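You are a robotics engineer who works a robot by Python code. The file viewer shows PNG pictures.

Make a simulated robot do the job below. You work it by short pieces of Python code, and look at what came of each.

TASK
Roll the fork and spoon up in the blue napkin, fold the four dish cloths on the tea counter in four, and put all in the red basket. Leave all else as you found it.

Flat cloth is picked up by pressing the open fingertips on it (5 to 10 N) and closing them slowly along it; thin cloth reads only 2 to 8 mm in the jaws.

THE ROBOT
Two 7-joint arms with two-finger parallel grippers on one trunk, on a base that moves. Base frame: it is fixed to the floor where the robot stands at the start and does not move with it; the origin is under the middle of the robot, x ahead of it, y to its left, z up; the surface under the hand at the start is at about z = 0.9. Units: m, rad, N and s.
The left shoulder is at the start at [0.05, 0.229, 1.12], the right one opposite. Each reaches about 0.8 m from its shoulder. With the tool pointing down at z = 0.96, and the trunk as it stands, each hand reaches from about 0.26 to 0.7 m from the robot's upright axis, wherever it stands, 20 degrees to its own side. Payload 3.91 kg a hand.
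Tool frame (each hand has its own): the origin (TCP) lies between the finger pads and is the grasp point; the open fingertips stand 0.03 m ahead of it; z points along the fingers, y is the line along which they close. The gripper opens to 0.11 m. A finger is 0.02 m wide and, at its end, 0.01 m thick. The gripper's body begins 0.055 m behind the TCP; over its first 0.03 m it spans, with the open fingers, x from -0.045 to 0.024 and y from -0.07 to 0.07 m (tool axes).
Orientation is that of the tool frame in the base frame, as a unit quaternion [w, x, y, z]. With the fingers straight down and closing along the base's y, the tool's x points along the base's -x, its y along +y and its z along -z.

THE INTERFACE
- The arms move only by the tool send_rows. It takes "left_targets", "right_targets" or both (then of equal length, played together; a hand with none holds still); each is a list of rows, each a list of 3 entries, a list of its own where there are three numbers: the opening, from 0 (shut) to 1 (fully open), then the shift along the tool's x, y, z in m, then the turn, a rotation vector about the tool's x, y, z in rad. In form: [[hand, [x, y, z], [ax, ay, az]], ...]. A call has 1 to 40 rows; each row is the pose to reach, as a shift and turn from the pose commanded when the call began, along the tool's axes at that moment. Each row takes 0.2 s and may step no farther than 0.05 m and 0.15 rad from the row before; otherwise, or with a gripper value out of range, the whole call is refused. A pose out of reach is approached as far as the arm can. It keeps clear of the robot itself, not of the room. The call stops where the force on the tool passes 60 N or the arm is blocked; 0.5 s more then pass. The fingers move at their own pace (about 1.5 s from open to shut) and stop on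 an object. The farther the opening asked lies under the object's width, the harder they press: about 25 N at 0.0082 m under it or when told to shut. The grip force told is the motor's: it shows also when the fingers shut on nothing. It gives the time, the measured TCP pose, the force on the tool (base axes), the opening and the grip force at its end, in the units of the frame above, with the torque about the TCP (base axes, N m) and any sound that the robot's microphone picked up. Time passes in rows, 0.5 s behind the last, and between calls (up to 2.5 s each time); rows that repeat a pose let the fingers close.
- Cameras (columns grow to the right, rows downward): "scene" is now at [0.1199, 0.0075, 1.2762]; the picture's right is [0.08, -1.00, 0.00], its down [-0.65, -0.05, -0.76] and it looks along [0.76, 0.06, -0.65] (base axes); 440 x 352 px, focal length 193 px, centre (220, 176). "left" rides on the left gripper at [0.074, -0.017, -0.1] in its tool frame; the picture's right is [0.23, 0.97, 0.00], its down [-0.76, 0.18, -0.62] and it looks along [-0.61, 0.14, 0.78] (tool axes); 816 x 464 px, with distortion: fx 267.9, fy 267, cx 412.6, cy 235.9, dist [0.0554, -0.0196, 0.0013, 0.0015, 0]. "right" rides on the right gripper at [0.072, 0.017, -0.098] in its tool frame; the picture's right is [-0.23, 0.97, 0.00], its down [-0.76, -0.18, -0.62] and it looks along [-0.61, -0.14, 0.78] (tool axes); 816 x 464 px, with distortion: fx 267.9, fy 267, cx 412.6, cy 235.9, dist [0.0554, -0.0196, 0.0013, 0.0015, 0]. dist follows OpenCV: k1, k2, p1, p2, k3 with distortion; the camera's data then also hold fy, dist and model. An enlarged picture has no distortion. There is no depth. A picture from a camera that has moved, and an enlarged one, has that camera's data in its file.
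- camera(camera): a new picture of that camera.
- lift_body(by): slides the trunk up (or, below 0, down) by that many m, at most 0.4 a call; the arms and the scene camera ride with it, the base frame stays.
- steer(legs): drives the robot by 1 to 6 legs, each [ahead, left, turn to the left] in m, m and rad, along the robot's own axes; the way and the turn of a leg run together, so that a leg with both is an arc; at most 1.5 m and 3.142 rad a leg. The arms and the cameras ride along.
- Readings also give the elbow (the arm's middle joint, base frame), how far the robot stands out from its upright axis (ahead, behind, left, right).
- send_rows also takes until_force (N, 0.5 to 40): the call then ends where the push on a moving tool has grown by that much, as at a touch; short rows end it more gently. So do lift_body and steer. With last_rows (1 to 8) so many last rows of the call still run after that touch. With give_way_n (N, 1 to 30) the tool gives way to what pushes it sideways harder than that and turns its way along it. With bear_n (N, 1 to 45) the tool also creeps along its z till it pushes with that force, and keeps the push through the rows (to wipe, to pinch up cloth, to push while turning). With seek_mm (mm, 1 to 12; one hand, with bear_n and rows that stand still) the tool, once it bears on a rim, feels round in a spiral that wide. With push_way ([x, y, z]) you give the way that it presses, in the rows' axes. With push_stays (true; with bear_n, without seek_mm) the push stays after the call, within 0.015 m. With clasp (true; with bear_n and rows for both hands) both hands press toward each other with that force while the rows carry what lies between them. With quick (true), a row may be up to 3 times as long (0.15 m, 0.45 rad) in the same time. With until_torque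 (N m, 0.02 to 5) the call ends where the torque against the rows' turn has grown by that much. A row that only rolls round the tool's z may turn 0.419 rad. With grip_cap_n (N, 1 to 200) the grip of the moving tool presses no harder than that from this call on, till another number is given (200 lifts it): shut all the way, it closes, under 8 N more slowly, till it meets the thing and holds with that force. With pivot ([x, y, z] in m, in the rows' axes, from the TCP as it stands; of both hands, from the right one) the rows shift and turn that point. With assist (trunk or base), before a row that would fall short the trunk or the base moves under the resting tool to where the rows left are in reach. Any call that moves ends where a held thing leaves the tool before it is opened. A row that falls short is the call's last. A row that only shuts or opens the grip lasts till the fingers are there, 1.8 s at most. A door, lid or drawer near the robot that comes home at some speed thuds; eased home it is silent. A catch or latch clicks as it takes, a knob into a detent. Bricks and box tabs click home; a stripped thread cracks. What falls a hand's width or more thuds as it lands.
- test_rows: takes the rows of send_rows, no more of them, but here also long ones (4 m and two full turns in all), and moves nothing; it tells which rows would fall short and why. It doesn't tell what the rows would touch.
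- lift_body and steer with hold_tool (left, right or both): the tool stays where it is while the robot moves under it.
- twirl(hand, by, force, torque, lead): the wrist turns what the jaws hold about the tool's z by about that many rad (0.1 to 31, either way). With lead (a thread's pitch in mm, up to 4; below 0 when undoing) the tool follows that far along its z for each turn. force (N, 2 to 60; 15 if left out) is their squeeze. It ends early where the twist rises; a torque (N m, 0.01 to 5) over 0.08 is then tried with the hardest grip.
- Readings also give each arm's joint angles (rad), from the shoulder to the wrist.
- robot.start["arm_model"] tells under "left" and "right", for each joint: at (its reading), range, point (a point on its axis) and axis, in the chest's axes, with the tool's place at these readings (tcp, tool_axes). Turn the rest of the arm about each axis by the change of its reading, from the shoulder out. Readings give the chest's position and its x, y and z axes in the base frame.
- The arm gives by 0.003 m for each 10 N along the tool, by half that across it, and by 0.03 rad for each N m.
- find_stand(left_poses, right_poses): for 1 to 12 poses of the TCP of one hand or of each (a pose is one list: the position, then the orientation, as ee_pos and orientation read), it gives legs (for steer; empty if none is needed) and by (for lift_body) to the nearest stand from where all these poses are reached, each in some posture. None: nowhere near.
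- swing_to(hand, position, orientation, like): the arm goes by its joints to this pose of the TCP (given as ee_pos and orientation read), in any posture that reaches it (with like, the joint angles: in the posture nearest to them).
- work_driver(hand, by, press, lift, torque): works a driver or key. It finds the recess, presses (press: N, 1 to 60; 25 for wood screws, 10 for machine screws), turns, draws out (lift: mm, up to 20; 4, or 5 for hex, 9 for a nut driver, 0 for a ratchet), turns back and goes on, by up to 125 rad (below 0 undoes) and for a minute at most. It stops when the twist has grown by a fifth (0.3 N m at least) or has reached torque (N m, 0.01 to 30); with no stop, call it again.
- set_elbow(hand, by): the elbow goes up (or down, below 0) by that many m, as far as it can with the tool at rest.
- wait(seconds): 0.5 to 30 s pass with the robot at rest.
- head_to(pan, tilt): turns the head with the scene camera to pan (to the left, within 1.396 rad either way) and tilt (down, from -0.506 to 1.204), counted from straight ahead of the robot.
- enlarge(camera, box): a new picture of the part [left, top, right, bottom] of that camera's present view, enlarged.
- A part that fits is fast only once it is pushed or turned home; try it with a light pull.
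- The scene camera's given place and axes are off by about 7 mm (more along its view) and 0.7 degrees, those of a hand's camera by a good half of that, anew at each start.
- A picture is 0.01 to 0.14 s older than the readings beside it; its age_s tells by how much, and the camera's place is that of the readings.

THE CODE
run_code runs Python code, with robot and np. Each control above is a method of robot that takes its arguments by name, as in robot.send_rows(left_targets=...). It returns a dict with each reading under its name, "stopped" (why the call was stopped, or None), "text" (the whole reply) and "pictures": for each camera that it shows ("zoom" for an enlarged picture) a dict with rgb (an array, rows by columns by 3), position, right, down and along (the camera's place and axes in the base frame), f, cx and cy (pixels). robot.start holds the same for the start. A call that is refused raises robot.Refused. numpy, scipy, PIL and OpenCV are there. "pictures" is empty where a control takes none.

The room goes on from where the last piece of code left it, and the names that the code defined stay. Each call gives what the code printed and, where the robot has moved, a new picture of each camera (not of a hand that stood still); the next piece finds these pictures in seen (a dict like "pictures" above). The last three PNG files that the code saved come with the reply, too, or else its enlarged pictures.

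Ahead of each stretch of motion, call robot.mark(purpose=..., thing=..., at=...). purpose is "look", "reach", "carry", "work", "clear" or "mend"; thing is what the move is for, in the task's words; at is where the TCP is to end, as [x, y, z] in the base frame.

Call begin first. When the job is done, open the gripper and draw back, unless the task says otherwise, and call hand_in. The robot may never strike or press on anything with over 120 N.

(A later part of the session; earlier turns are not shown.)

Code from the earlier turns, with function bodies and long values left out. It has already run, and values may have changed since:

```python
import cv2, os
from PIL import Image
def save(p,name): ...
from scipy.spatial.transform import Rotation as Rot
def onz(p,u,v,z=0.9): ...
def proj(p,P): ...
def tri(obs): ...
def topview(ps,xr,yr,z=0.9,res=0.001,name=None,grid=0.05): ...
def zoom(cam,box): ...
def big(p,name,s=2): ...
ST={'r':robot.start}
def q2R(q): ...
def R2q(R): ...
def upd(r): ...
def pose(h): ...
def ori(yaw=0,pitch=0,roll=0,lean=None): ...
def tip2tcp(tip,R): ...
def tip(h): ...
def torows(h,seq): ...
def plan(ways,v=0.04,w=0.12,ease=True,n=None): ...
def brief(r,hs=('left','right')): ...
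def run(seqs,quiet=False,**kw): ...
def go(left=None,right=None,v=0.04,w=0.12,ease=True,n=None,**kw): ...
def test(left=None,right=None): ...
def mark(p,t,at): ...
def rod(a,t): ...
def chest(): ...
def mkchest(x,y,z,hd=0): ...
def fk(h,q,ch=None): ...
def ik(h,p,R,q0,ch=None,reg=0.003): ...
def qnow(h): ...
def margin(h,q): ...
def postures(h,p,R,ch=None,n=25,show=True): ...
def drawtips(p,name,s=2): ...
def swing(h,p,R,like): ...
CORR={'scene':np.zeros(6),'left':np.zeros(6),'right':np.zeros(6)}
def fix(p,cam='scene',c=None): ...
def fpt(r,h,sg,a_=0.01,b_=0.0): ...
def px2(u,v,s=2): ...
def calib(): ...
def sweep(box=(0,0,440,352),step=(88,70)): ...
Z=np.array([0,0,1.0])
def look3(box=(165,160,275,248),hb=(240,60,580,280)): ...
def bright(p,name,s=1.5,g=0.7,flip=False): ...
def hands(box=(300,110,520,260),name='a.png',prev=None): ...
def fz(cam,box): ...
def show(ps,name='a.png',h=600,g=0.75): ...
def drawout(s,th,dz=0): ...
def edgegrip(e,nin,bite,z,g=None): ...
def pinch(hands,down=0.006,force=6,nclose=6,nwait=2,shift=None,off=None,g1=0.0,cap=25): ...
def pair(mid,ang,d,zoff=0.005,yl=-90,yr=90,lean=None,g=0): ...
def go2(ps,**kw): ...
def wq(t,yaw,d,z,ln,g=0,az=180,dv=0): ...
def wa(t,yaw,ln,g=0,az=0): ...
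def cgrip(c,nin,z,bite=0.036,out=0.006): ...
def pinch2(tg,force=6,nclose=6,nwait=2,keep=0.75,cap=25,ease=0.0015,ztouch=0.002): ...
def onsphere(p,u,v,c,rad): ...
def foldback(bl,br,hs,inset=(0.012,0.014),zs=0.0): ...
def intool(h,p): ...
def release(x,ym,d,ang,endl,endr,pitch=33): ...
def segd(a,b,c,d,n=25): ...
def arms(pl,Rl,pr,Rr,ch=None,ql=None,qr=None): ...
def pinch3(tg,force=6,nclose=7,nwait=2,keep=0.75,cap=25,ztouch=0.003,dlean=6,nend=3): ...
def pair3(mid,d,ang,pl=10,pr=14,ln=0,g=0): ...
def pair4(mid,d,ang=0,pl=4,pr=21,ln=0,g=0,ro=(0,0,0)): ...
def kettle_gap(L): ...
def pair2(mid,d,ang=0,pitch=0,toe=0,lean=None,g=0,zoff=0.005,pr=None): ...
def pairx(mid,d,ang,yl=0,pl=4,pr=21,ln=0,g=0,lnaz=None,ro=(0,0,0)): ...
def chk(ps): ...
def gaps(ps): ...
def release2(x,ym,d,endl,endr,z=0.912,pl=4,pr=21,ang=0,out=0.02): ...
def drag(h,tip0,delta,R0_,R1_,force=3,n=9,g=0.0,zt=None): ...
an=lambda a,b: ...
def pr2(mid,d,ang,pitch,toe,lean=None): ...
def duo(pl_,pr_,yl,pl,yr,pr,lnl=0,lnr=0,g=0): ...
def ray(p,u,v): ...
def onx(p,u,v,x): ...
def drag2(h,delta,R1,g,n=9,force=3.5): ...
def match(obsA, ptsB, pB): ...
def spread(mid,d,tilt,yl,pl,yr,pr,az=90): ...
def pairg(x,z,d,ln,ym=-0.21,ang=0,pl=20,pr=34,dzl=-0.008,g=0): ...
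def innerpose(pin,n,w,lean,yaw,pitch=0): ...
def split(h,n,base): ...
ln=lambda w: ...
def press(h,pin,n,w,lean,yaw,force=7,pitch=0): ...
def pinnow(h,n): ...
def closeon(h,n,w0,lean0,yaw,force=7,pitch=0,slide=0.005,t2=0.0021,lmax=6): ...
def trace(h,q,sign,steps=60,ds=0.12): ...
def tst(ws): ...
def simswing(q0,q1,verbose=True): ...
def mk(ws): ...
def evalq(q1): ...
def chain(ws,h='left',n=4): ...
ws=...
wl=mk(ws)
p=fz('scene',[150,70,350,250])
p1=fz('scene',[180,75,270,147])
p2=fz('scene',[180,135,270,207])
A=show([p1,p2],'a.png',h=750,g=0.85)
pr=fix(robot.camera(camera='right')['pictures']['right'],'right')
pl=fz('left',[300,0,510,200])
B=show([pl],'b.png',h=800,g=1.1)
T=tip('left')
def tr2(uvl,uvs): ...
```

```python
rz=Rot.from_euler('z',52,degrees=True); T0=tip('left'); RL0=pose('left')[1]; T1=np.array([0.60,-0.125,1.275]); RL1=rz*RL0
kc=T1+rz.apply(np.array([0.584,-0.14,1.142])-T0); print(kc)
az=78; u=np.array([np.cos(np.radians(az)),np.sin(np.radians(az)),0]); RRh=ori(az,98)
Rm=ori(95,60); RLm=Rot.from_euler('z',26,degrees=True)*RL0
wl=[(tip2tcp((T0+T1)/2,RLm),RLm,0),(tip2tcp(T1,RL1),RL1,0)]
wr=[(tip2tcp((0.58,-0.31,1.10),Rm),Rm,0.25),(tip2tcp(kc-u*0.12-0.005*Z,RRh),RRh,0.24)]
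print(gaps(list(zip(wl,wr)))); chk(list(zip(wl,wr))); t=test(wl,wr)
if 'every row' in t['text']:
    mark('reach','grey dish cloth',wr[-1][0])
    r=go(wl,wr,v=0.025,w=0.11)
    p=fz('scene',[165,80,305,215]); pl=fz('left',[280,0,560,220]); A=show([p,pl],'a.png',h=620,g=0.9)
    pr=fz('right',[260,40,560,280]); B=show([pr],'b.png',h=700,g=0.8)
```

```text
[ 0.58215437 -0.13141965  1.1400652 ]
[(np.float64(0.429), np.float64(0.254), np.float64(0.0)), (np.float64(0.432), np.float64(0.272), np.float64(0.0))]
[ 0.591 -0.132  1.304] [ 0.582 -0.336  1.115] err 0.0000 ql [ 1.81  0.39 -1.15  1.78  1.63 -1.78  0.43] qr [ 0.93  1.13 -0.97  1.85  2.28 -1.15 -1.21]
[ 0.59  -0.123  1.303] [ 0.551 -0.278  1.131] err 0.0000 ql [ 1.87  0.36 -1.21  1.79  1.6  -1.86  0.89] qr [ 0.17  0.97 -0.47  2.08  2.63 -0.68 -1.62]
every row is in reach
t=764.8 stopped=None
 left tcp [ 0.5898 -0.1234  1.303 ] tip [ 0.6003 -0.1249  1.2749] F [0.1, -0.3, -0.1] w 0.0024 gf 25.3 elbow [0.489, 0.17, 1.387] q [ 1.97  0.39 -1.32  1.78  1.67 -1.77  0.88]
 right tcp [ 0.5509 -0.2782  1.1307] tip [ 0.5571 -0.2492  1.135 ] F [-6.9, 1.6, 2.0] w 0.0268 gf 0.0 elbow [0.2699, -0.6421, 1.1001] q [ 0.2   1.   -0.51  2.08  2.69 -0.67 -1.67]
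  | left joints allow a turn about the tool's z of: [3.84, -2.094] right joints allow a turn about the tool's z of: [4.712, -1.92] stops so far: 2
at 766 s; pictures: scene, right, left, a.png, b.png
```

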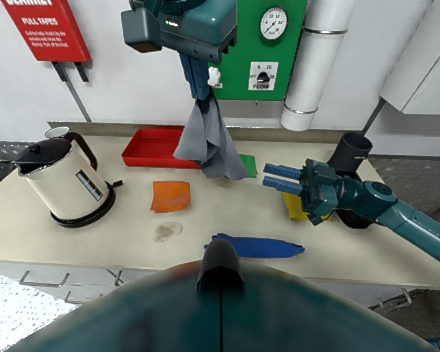

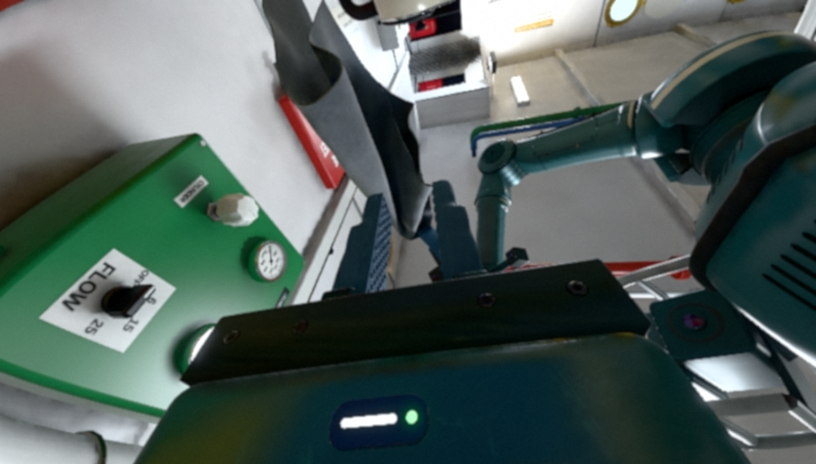

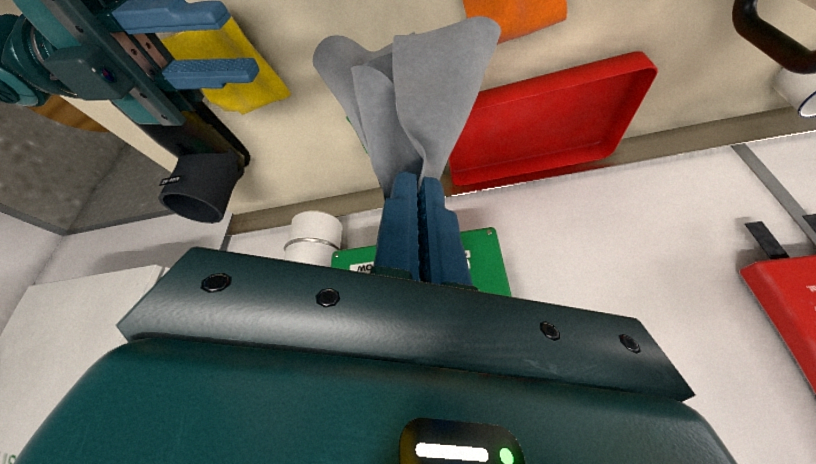

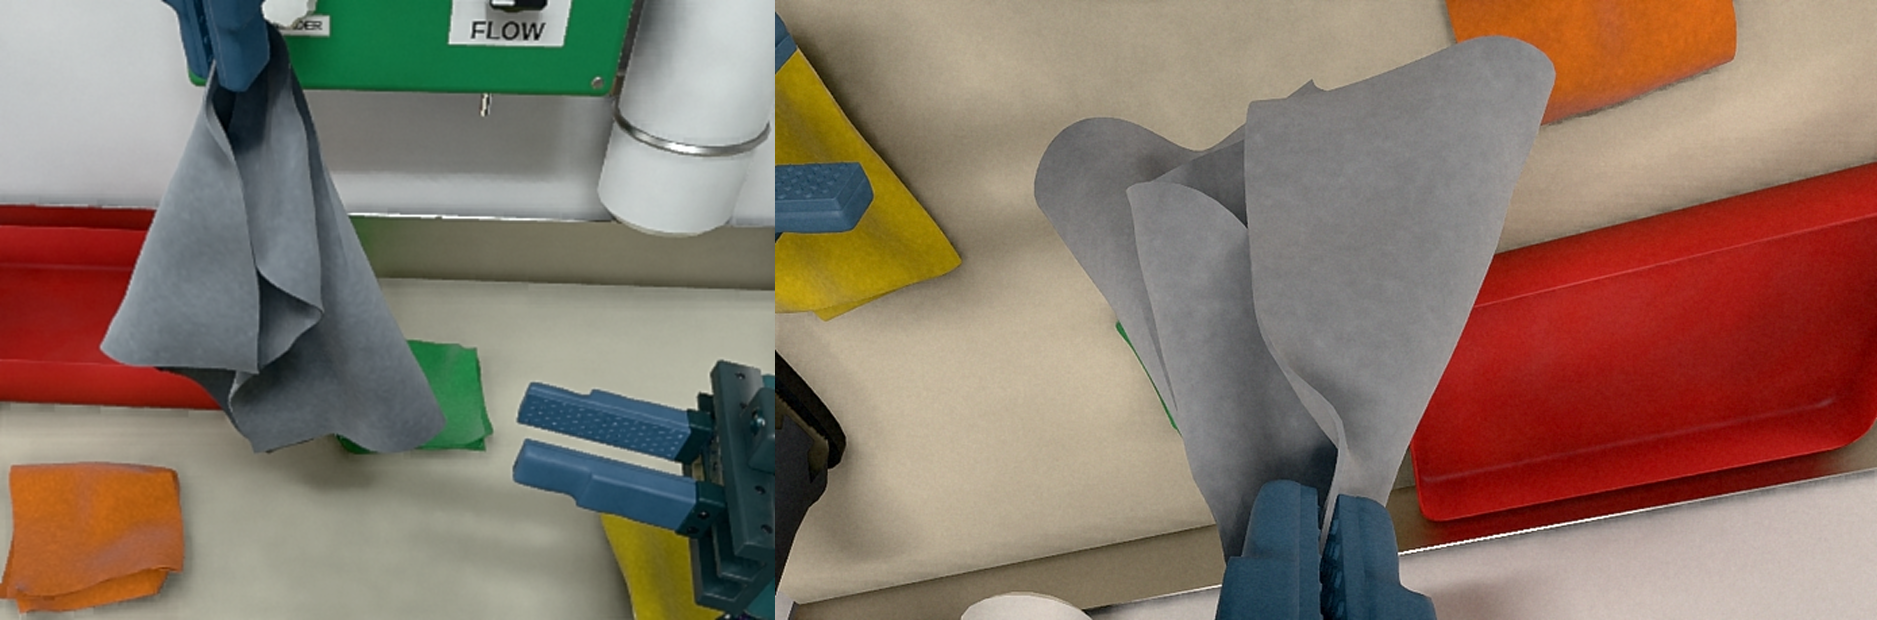

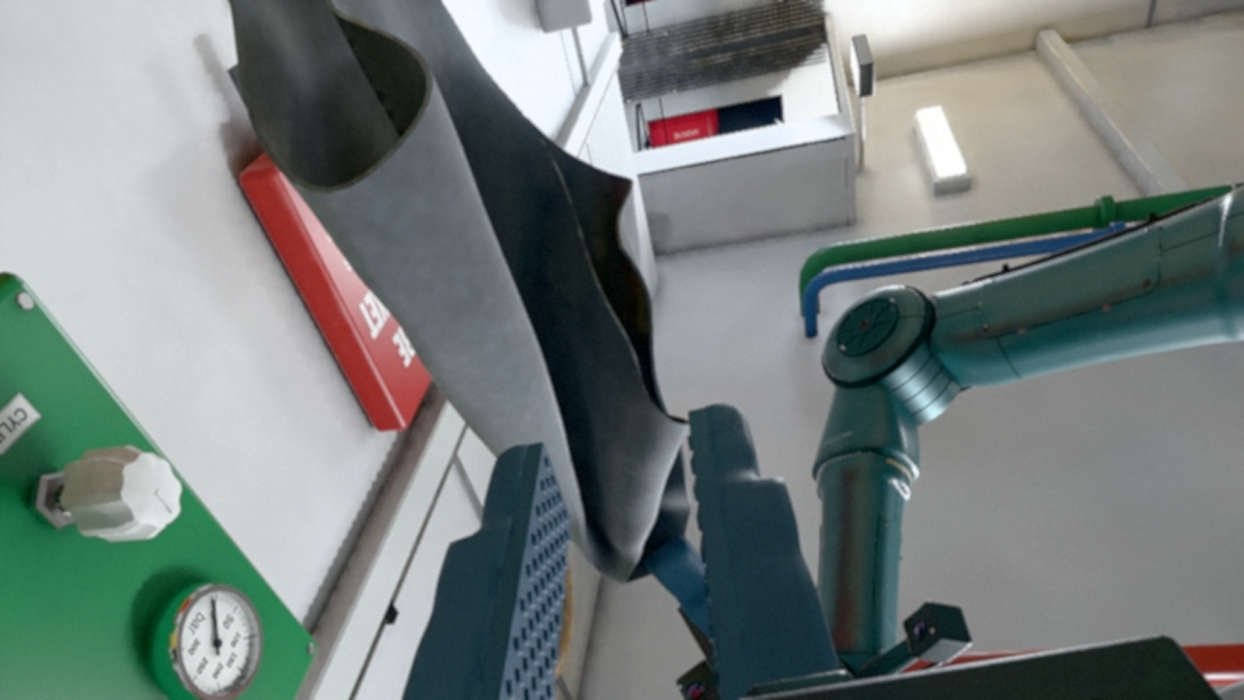

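```python
import inspect
ps=robot.camera(camera='scene')['pictures']['scene']; pl_=robot.camera(camera='left')['pictures']['left']; pr_=robot.camera(camera='right')['pictures']['right']
Image.fromarray(cv2.resize(ps['rgb'],None,fx=2.5,fy=2.5,interpolation=cv2.INTER_CUBIC)).save('s.png')
Image.fromarray(np.vstack([pl_['rgb'],pr_['rgb']])).save('h.png')
brief(ST['r'])
```

```text
t=764.8 stopped=None
 left tcp [ 0.5898 -0.1234  1.303 ] tip [ 0.6003 -0.1249  1.2749] F [0.1, -0.3, -0.1] w 0.0024 gf 25.3 elbow [0.489, 0.17, 1.387] q [ 1.97  0.39 -1.32  1.78  1.67 -1.77  0.88]
 right tcp [ 0.5509 -0.2782  1.1307] tip [ 0.5571 -0.2492  1.135 ] F [-6.9, 1.6, 2.0] w 0.0268 gf 0.0 elbow [0.2699, -0.6421, 1.1001] q [ 0.2   1.   -0.51  2.08  2.69 -0.67 -1.67]
  | left joints allow a turn about the tool's z of: [3.84, -2.094] right joints allow a turn about the tool's z of: [4.712, -1.92] stops so far: 2
at 768 s; pictures: s.png, h.png
```

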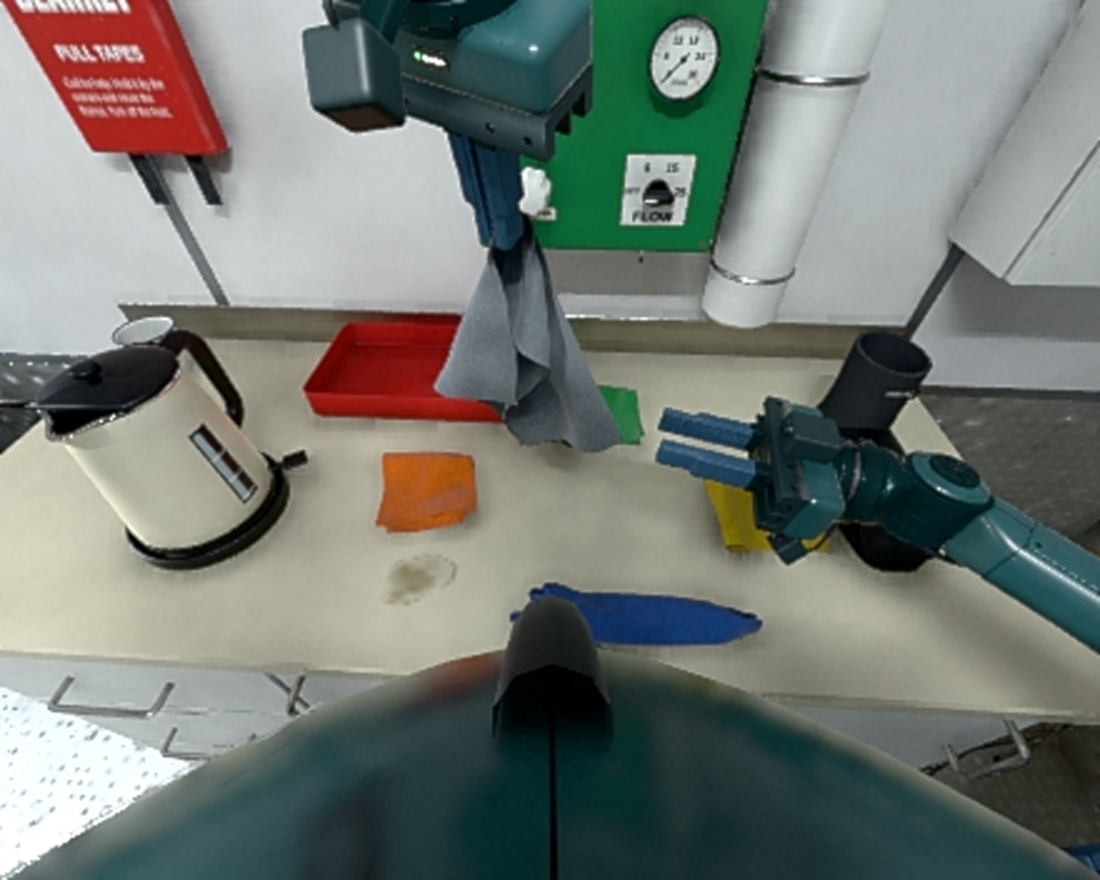

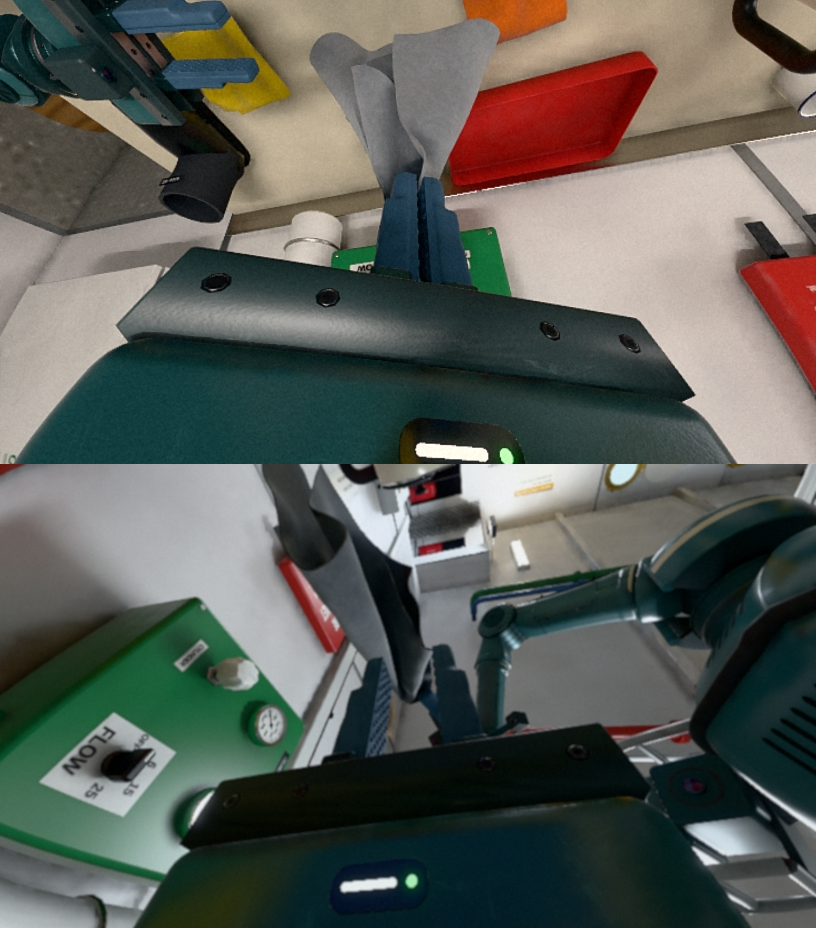

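```python
p1=fz('scene',[165,85,265,195]); p2=fz('left',[290,0,520,200]); p3=fz('right',[250,0,490,250])
A=show([p1,p2,p3],'a.png',h=600,g=0.6)
print([p['rgb'].shape for p in (p1,p2,p3)])
```

```text
[(352, 440, 3), (459, 816, 3), (459, 816, 3)]
at 768 s; pictures: none, as the robot has not moved
```

```python
A=show([p1],'a.png',h=800,g=0.7); B=show([p2],'b.png',h=700,g=0.9); C=show([p3],'c.png',h=700,g=0.55)
```

```text
at 768 s; pictures: a.png, b.png, c.png
```

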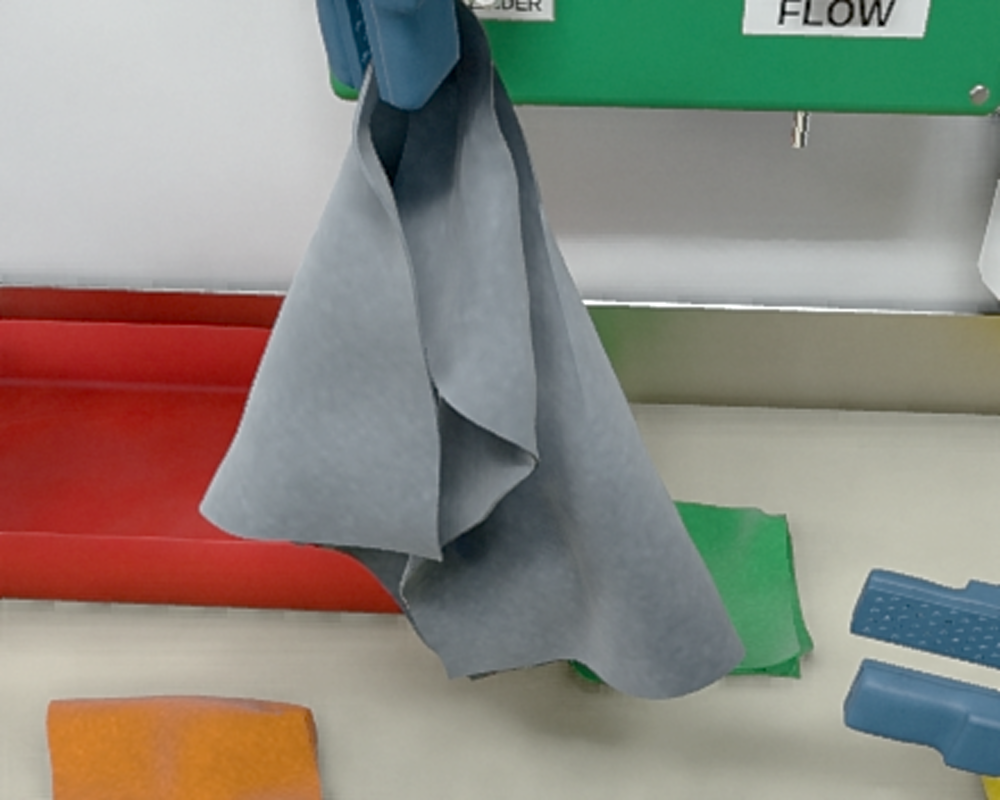

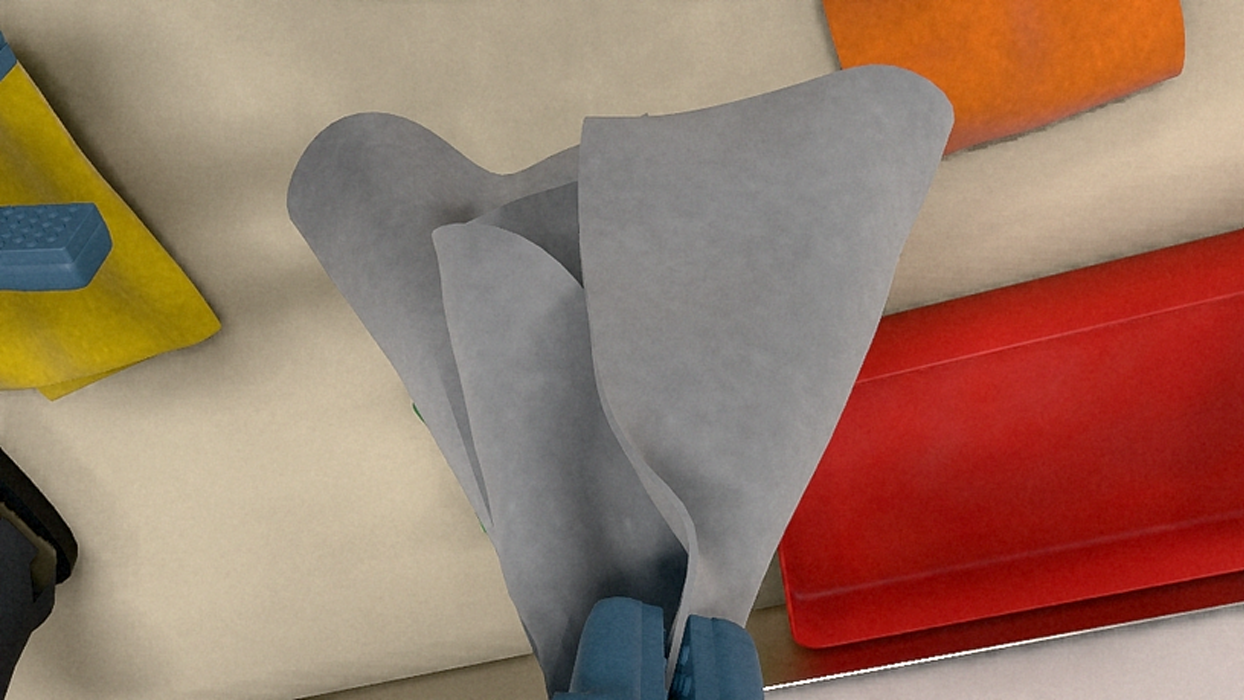

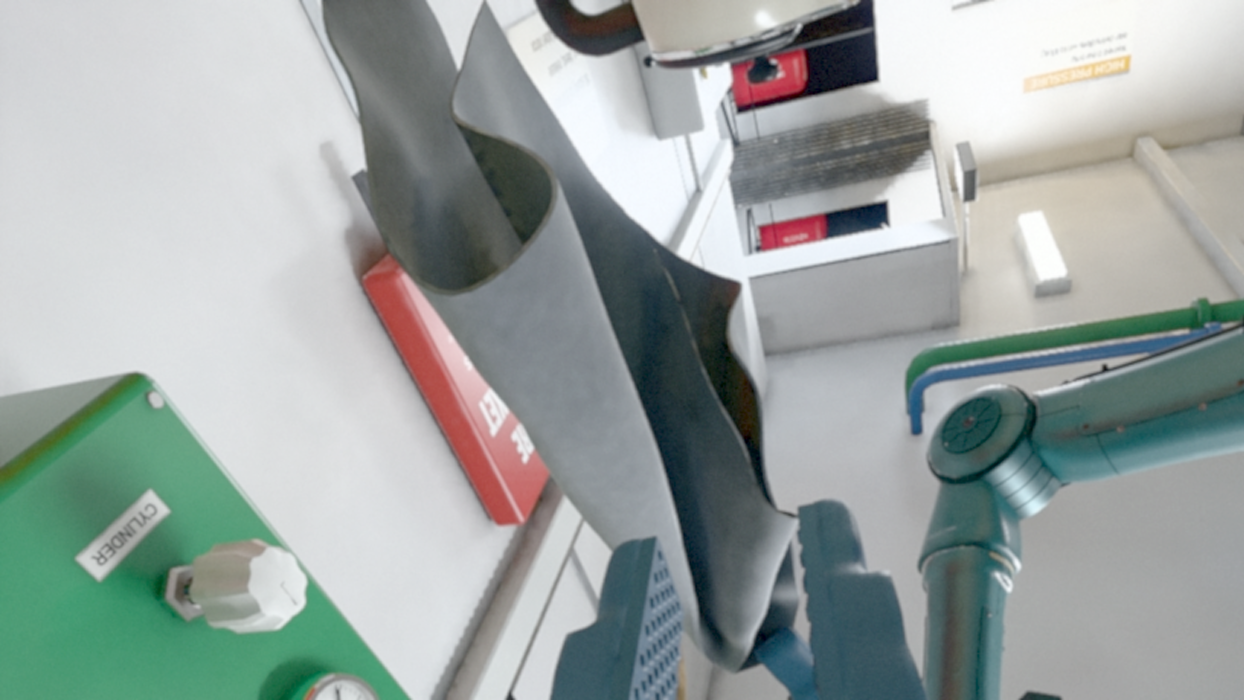

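```python
for nm,o in (('corner',[A(441,560),B(584,118),C(740,283)]),('flap',[A(537,459),B(434,233),C(797,515)]),('bottom',[A(449,679),B(645,116),C(485,2)]),('lobeL',[A(201,510),B(953,115)]),('lobeR',[A(744,655),B(290,195)])):
    X,e=tri(o); print(nm,np.round(X,4),np.round(e,4))
    if len(o)==3:
        for i,j in ((0,1),(0,2),(1,2)):
            X,e=tri([o[i],o[j]]); print('   ',i,j,np.round(X,4),np.round(e,4))
print(CORR)
# own fingertips in right camera
p,R=pose('right'); print(R.apply(np.eye(3)))
for s in (-1,1):
    t=tip('right')+s*R.apply([0,1,0])*0.0134
    print(np.round(t,4),proj(p3,t)*700/459,proj(p1,t)*800/352,proj(p2,t)*700/459)
```

```text
corner [ 0.5827 -0.1274  1.1339] [0.0054 0.001  0.0063]
    0 1 [ 0.5821 -0.1285  1.1398] [0.0019 0.0019]
    0 2 [ 0.582  -0.1276  1.1338] [0.0058 0.0058]
    1 2 [ 0.5813 -0.1263  1.1314] [0.0035 0.0035]
flap [ 0.5679 -0.1555  1.1911] [0.0028 0.0039 0.0023]
    0 1 [ 0.573  -0.156   1.1837] [0.0022 0.0022]
    0 2 [ 0.5669 -0.1584  1.1909] [0.0009 0.0009]
    1 2 [ 0.5679 -0.1513  1.1957] [0.0016 0.0016]
bottom [ 0.623  -0.125   1.0511] [0.0043 0.0036 0.0044]
    0 1 [ 0.629  -0.1244  1.038 ] [0.0021 0.0021]
    0 2 [ 0.6219 -0.1285  1.0518] [0.0036 0.0036]
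    1 2 [ 0.6248 -0.1225  1.0531] [0.003 0.003]
lobeL [ 0.6091 -0.0535  1.136 ] [0.0021 0.0021]
lobeR [ 0.5982 -0.2223  1.0809] [0.0046 0.0046]
{'scene': array([-0.01427735,  0.00254935, -0.00334592, -0.00097443,  0.00286854,
       -0.00015827]), 'left': array([-0.01  , -0.002 ,  0.    , -0.0003,  0.0012,  0.    ]), 'right': array([ 0.014 ,  0.004 ,  0.    ,  0.0006, -0.002 ,  0.    ])}
[[ 0.03175498  0.13811227 -0.98990738]
 [-0.97757807  0.21056398 -0.0019815 ]
 [ 0.20816516  0.96777467  0.14170198]]
[ 0.5702 -0.252   1.135 ] [[672.46048698 575.29543241]] [[863.84953425 603.70278362]] [[ 64.3504167  257.79876797]]
[ 0.544  -0.2463  1.1349] [[809.28786533 547.53630679]] [[858.59228056 670.64105969]] [[-14.97654487 128.4685348 ]]
at 768 s; pictures: none, as the robot has not moved
```

```python
for uv in ((584,118),(620,118),(650,116),(700,108),(780,86),(850,68),(900,67),(940,88),(953,120)):
    print(uv,np.round(onz(*B(*uv),1.136),4))
for uv in ((441,560),(400,554),(350,546),(290,542),(240,536),(201,512)):
    print(uv,np.round(onz(*A(*uv),1.137),4))
# vertical hem
for a,b in (((438,480),(580,200)),):
    print(tri([A(*a),B(*b)]))
for uv in ((440,520),(438,480),(438,420),(428,370),(412,280),(392,200)):
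    # intersect with hem curve in B
    best=None
    for t in np.linspace(0,1,200):
        pts=np.array([(584,118),(580,160),(580,220),(584,290),(592,350),(605,405),(640,465),(688,520),(692,570)])
        s=t*(len(pts)-1); i=min(int(s),len(pts)-2); q=pts[i]+(pts[i+1]-pts[i])*(s-i)
        X,e=tri([A(*uv),B(*q)])
        if best is None or e[0]<best[1]: best=(X,e[0])
    print(uv,np.round(best[0],4),round(best[1],4))
```

```text
(584, 118) [ 0.5829 -0.1272  1.136 ]
(620, 118) [ 0.5855 -0.1199  1.136 ]
(650, 116) [ 0.5872 -0.1138  1.136 ]
(700, 108) [ 0.5893 -0.1032  1.136 ]
(780, 86) [ 0.591  -0.0862  1.136 ]
(850, 68) [ 0.5926 -0.0717  1.136 ]
(900, 67) [ 0.5959 -0.0617  1.136 ]
(940, 88) [ 0.6025 -0.0539  1.136 ]
(953, 120) [ 0.6097 -0.0515  1.136 ]
(441, 560) [ 0.5863 -0.1299  1.137 ]
(400, 554) [ 0.5888 -0.1177  1.137 ]
(350, 546) [ 0.5923 -0.1027  1.137 ]
(290, 542) [ 0.594  -0.0847  1.137 ]
(240, 536) [ 0.5966 -0.0695  1.137 ]
(201, 512) [ 0.6075 -0.0561  1.137 ]
(array([ 0.58277551, -0.12969582,  1.16932   ]), [np.float64(0.001116491695866445), np.float64(0.0011164916958665292)])
(440, 520) [ 0.5873 -0.1302  1.1515] 0.0
(438, 480) [ 0.5867 -0.1303  1.1667] 0.0
(438, 420) [ 0.5896 -0.1311  1.1851] 0.0
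(428, 370) [ 0.5866 -0.1295  1.2032] 0.0
(412, 280) [ 0.5897 -0.1267  1.2277] 0.0
(392, 200) [ 0.6137 -0.1206  1.2361] 0.0
at 768 s; pictures: none, as the robot has not moved
```

```python
c=np.array([0.583,-0.128,1.135]); u=np.array([np.cos(np.radians(77)),np.sin(np.radians(77)),0]); RRh=ori(77,96)
tgt=c+0.024*u+0.010*Z
mark('reach','grey dish cloth',tip2tcp(tgt,RRh))
r=go(right=[(tip2tcp(c-0.014*u+0.009*Z,RRh),RRh,0.024/0.11)],v=0.03)
p1=fz('scene',[165,85,265,195]); p2=fz('left',[290,0,520,200]); p3=fz('right',[310,120,520,270])
A=show([p1],'a.png',h=700,g=0.7); B=show([p2],'b.png',h=600,g=0.9); C=show([p3],'c.png',h=600,g=0.55)
```

```text
t=769.0 stopped=None
 right tcp [ 0.5731 -0.1704  1.1414] tip [ 0.5797 -0.1413  1.1446] F [-6.4, 1.4, 2.1] w 0.0238 gf 0.1 elbow [0.3498, -0.59, 1.0741] q [ 0.53  0.76 -0.85  2.07  2.26 -0.39 -1.3 ]
  | right joints allow a turn about the tool's z of: [4.712, -1.92] stops so far: 2
at 769 s; pictures: scene, right, a.png, b.png, c.png
```

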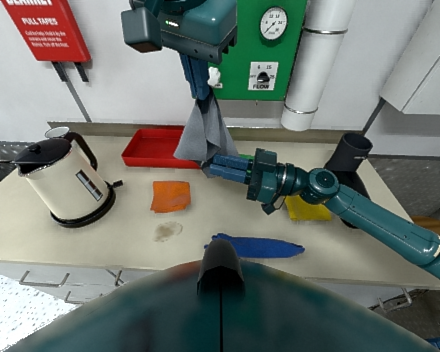

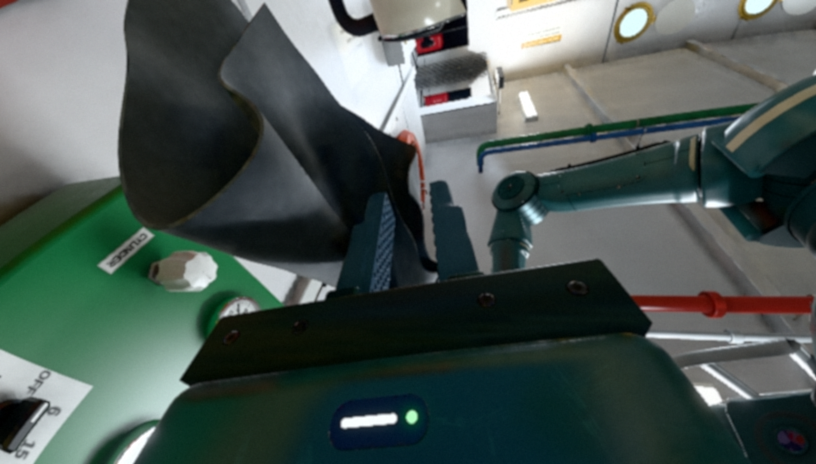

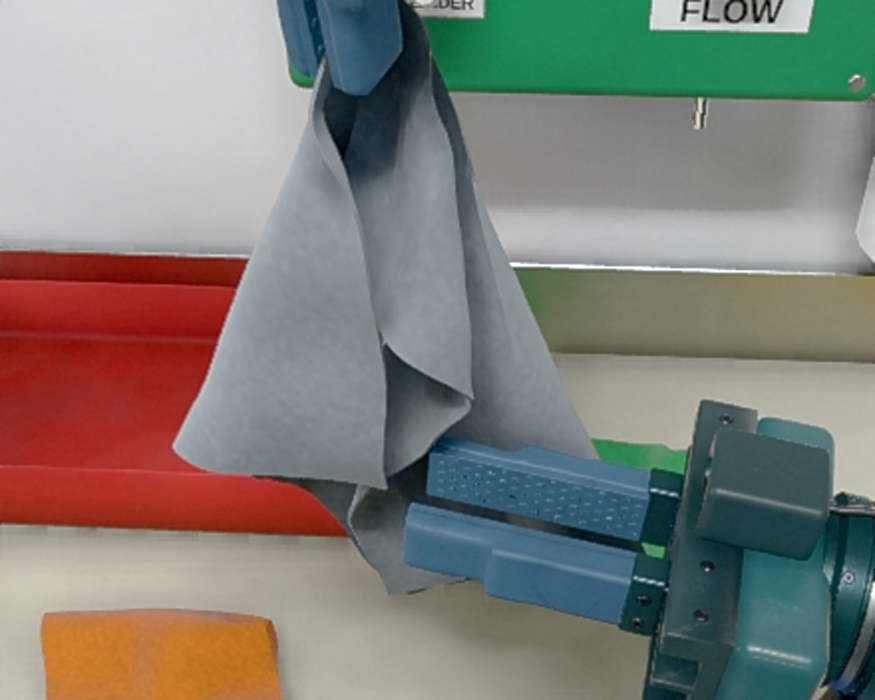

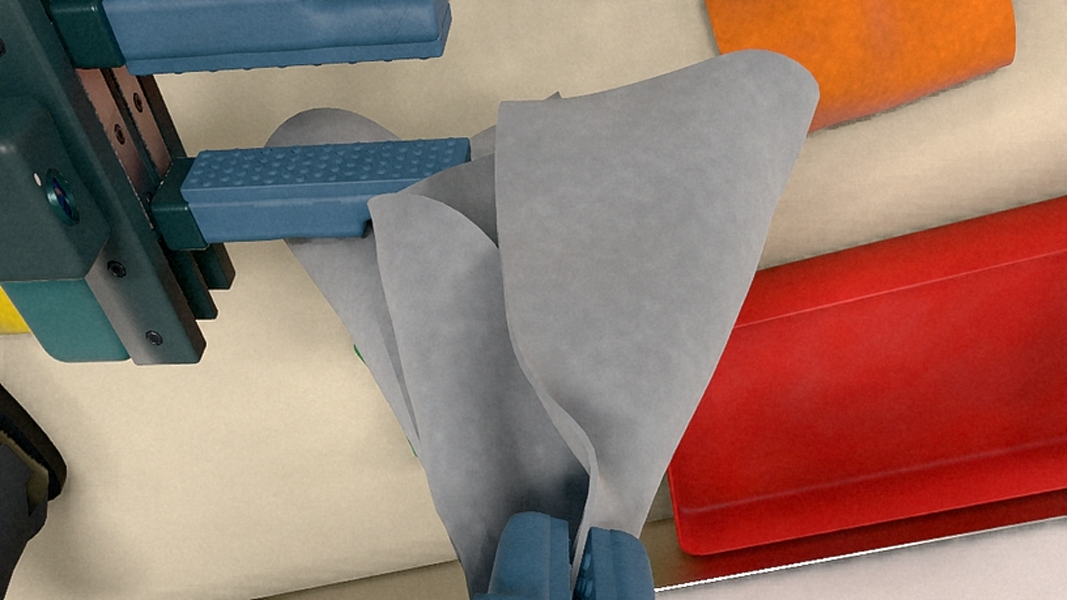

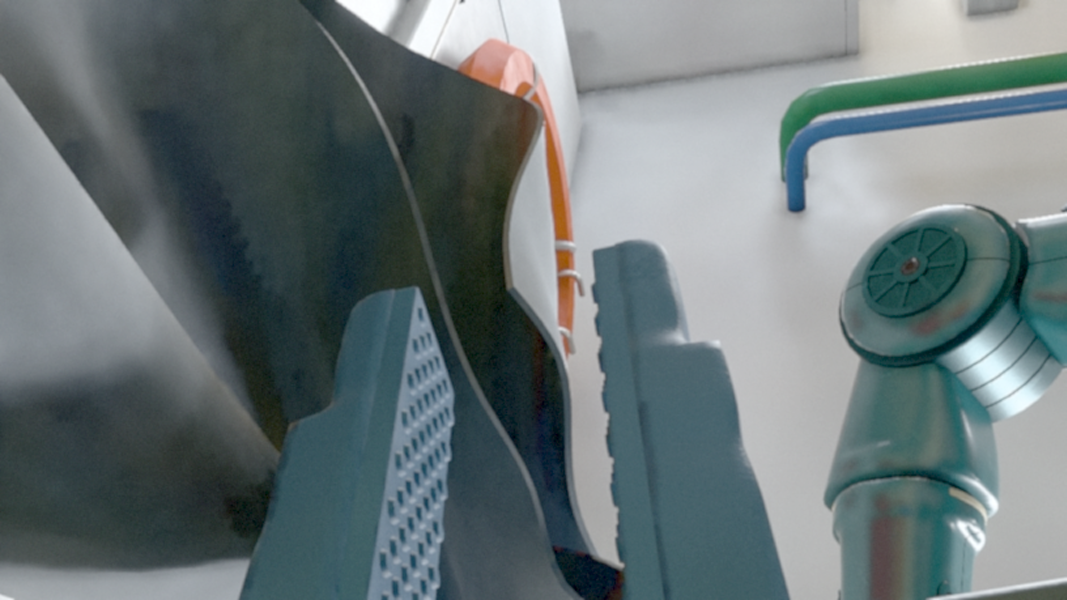

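```python
X,e=tri([A(386,490),B(500,101),C(510,290)]); print(np.round(X,4),np.round(e,4))
X,e=tri([B(500,101),C(510,290)]); print(np.round(X,4),np.round(e,4))
X,e=tri([A(386,490),C(510,290)]); print(np.round(X,4),np.round(e,4))
def curve_tri(o,F,pts):
    pts=np.array(pts,float); best=None
    for t in np.linspace(0,1,300):
        s=t*(len(pts)-1); i=min(int(s),len(pts)-2); q=pts[i]+(pts[i+1]-pts[i])*(s-i)
        X,e=tri([o,F(*q)])
        if best is None or e[0]<best[1]: best=(X,e[0],q)
    return best
for uv in ((400,192),(430,173),(460,163),(495,155)):
    b=curve_tri(B(*uv),C,[(580,600),(550,550),(520,460),(470,370),(440,290),(415,200),(380,120),(320,20)]); print(uv,np.round(b[0],4),round(b[1],4),b[2])
p,R=pose('right')
for s in (-1,1):
    for dx in (-0.01,0.01):
        t=tip('right')+s*R.apply([0,1,0])*0.012+R.apply([dx,0,0])
        print(np.round(t,4),proj(p3,t)*600/459,proj(p1,t)*700/352,proj(p2,t)*600/459)
```

```text
[ 0.5814 -0.1295  1.1433] [0.0016 0.0032 0.0033]
[ 0.5818 -0.128   1.1453] [0.0029 0.0029]
[ 0.5818 -0.1316  1.1432] [0.0019 0.0019]
(400, 192) [ 0.5807 -0.1525  1.1657] 0.0 [531.53846154 494.61538462]
(430, 173) [ 0.5851 -0.1472  1.1525] 0.0 [487.72575251 401.90635452]
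(460, 163) [ 0.5892 -0.1409  1.1443] 0.0 [454.64882943 329.06354515]
(495, 155) [ 0.593  -0.1328  1.1385] 0.0 [432.30769231 262.30769231]
[ 0.5911 -0.145   1.1545] [[454.33613698 403.37925436]] [[429.48759225 440.04174522]] [[448.14684955 198.13460547]]
[ 0.5916 -0.1429  1.1346] [[414.55838147 281.78978198]] [[424.60861047 484.0843126 ]] [[456.70692894 155.88570939]]
[ 0.5677 -0.1397  1.1545] [[619.46580799 371.65451   ]] [[411.06445676 488.44536016]] [[426.77303607  88.11477228]]
[ 0.5682 -0.1376  1.1346] [[592.89924419 244.47985731]] [[406.6710085 532.4644918]] [[437.32102063  47.01594803]]
at 769 s; pictures: none, as the robot has not moved
```

```python
c=np.array([0.5817,-0.129,1.143]); Lv=np.array([u[1],-u[0],0]); t0=tip('right')
L0=(t0-c)@Lv; S0=(t0-c)@u; print(L0,S0)
def Pw(L,S,z,w): 
    p=c+Lv*(L+L0-0.0007)+u*S; p[2]=z
    return (tip2tcp(p,RRh),RRh,w/0.11)
mark('reach','grey dish cloth',Pw(0,0.022,1.153,0)[0])
r=go(right=[Pw(-0.003,-0.022,1.139,0.020),Pw(-0.017,-0.022,1.145,0.018),Pw(-0.011,-0.014,1.153,0.018),Pw(-0.002,-0.007,1.153,0.018)],v=0.008)
p1=fz('scene',[180,125,240,185]); p2=fz('left',[320,0,500,110]); p3=fz('right',[330,130,500,260])
A=show([p1],'a.png',h=600,g=0.7); B=show([p2],'b.png',h=600,g=0.9); C=show([p3],'c.png',h=600,g=0.55)
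```

```text
0.0007781074495163598 -0.01244177749442076
t=771.0 stopped=None
 right tcp [ 0.5719 -0.1645  1.1492] tip [ 0.5785 -0.1354  1.1523] F [-6.8, 1.3, 2.3] w 0.0189 gf 0.0 elbow [0.3571, -0.5889, 1.078] q [ 0.57  0.76 -0.88  2.08  2.22 -0.36 -1.24]
  | right joints allow a turn about the tool's z of: [4.712, -2.094] stops so far: 2
at 771 s; pictures: scene, right, a.png, b.png, c.png
```

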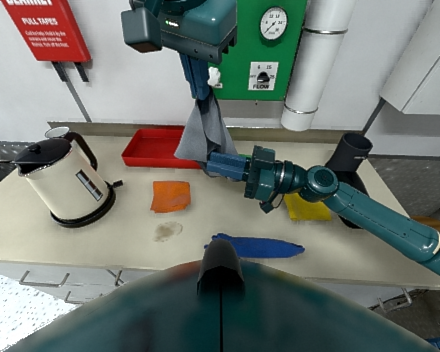

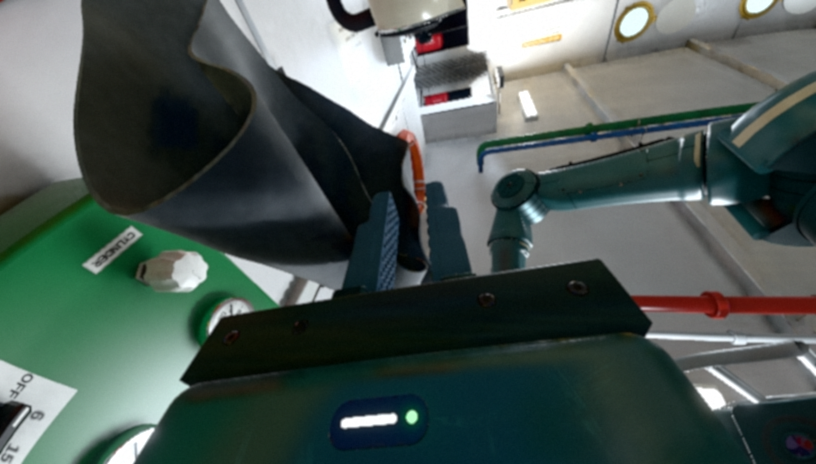

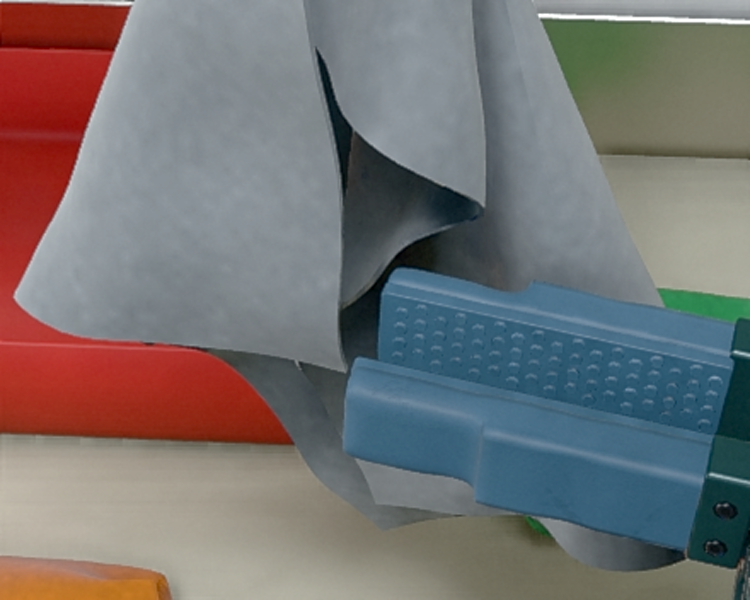

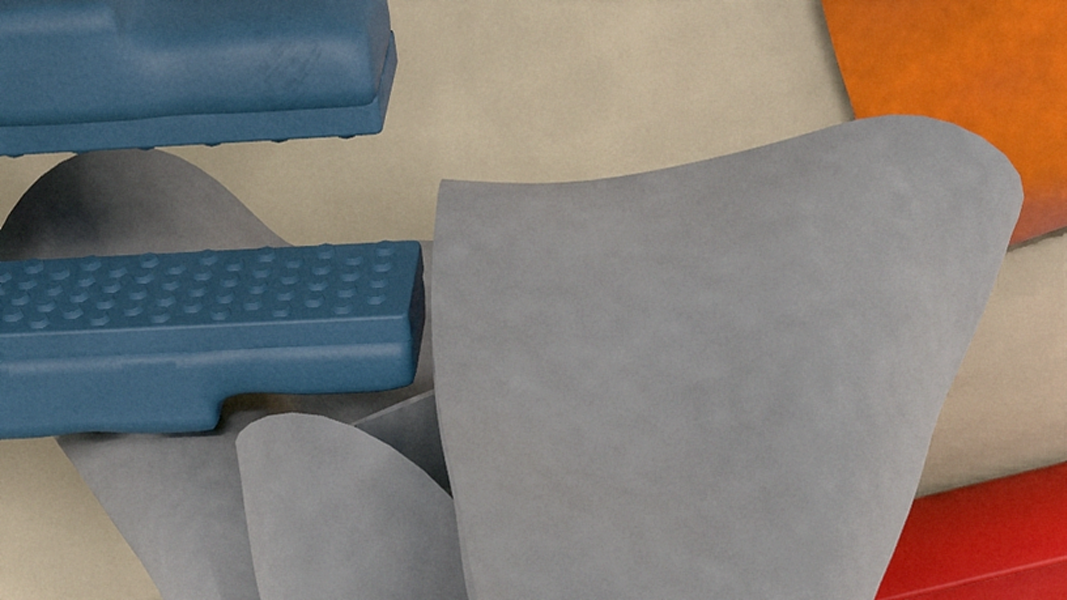

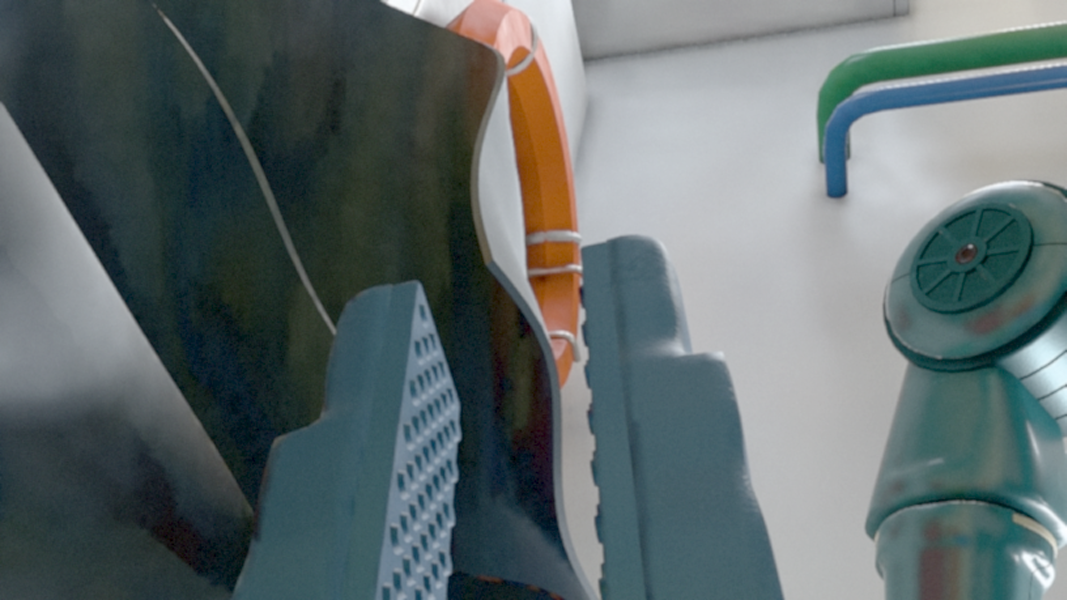

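```python
P=Pw(-0.0005,0.022,1.152,0.017)
r=go(right=[P],v=0.012,quiet=True)
r=run({'right':[(P[0],P[1],0.0)]*3},grip_cap_n=25)
p1=fz('scene',[170,100,250,185]); p2=fz('left',[300,0,520,160]); p3=fz('right',[330,130,500,260])
A=show([p1],'a.png',h=600,g=0.7); B=show([p2],'b.png',h=500,g=0.9); C=show([p3],'c.png',h=500,g=0.55)
```

```text
t=774.0 stopped=None
 right tcp [ 0.5799 -0.1371  1.1486] tip [ 0.5868 -0.1081  1.1517] F [-6.4, 1.3, 2.2] w 0.0019 gf 24.9 elbow [0.3801, -0.573, 1.0811] q [ 0.66  0.7  -0.99  2.04  2.19 -0.28 -1.21]
  | right joints allow a turn about the tool's z of: [4.712, -2.094] stops so far: 2
at 774 s; pictures: scene, right, a.png, b.png, c.png
```

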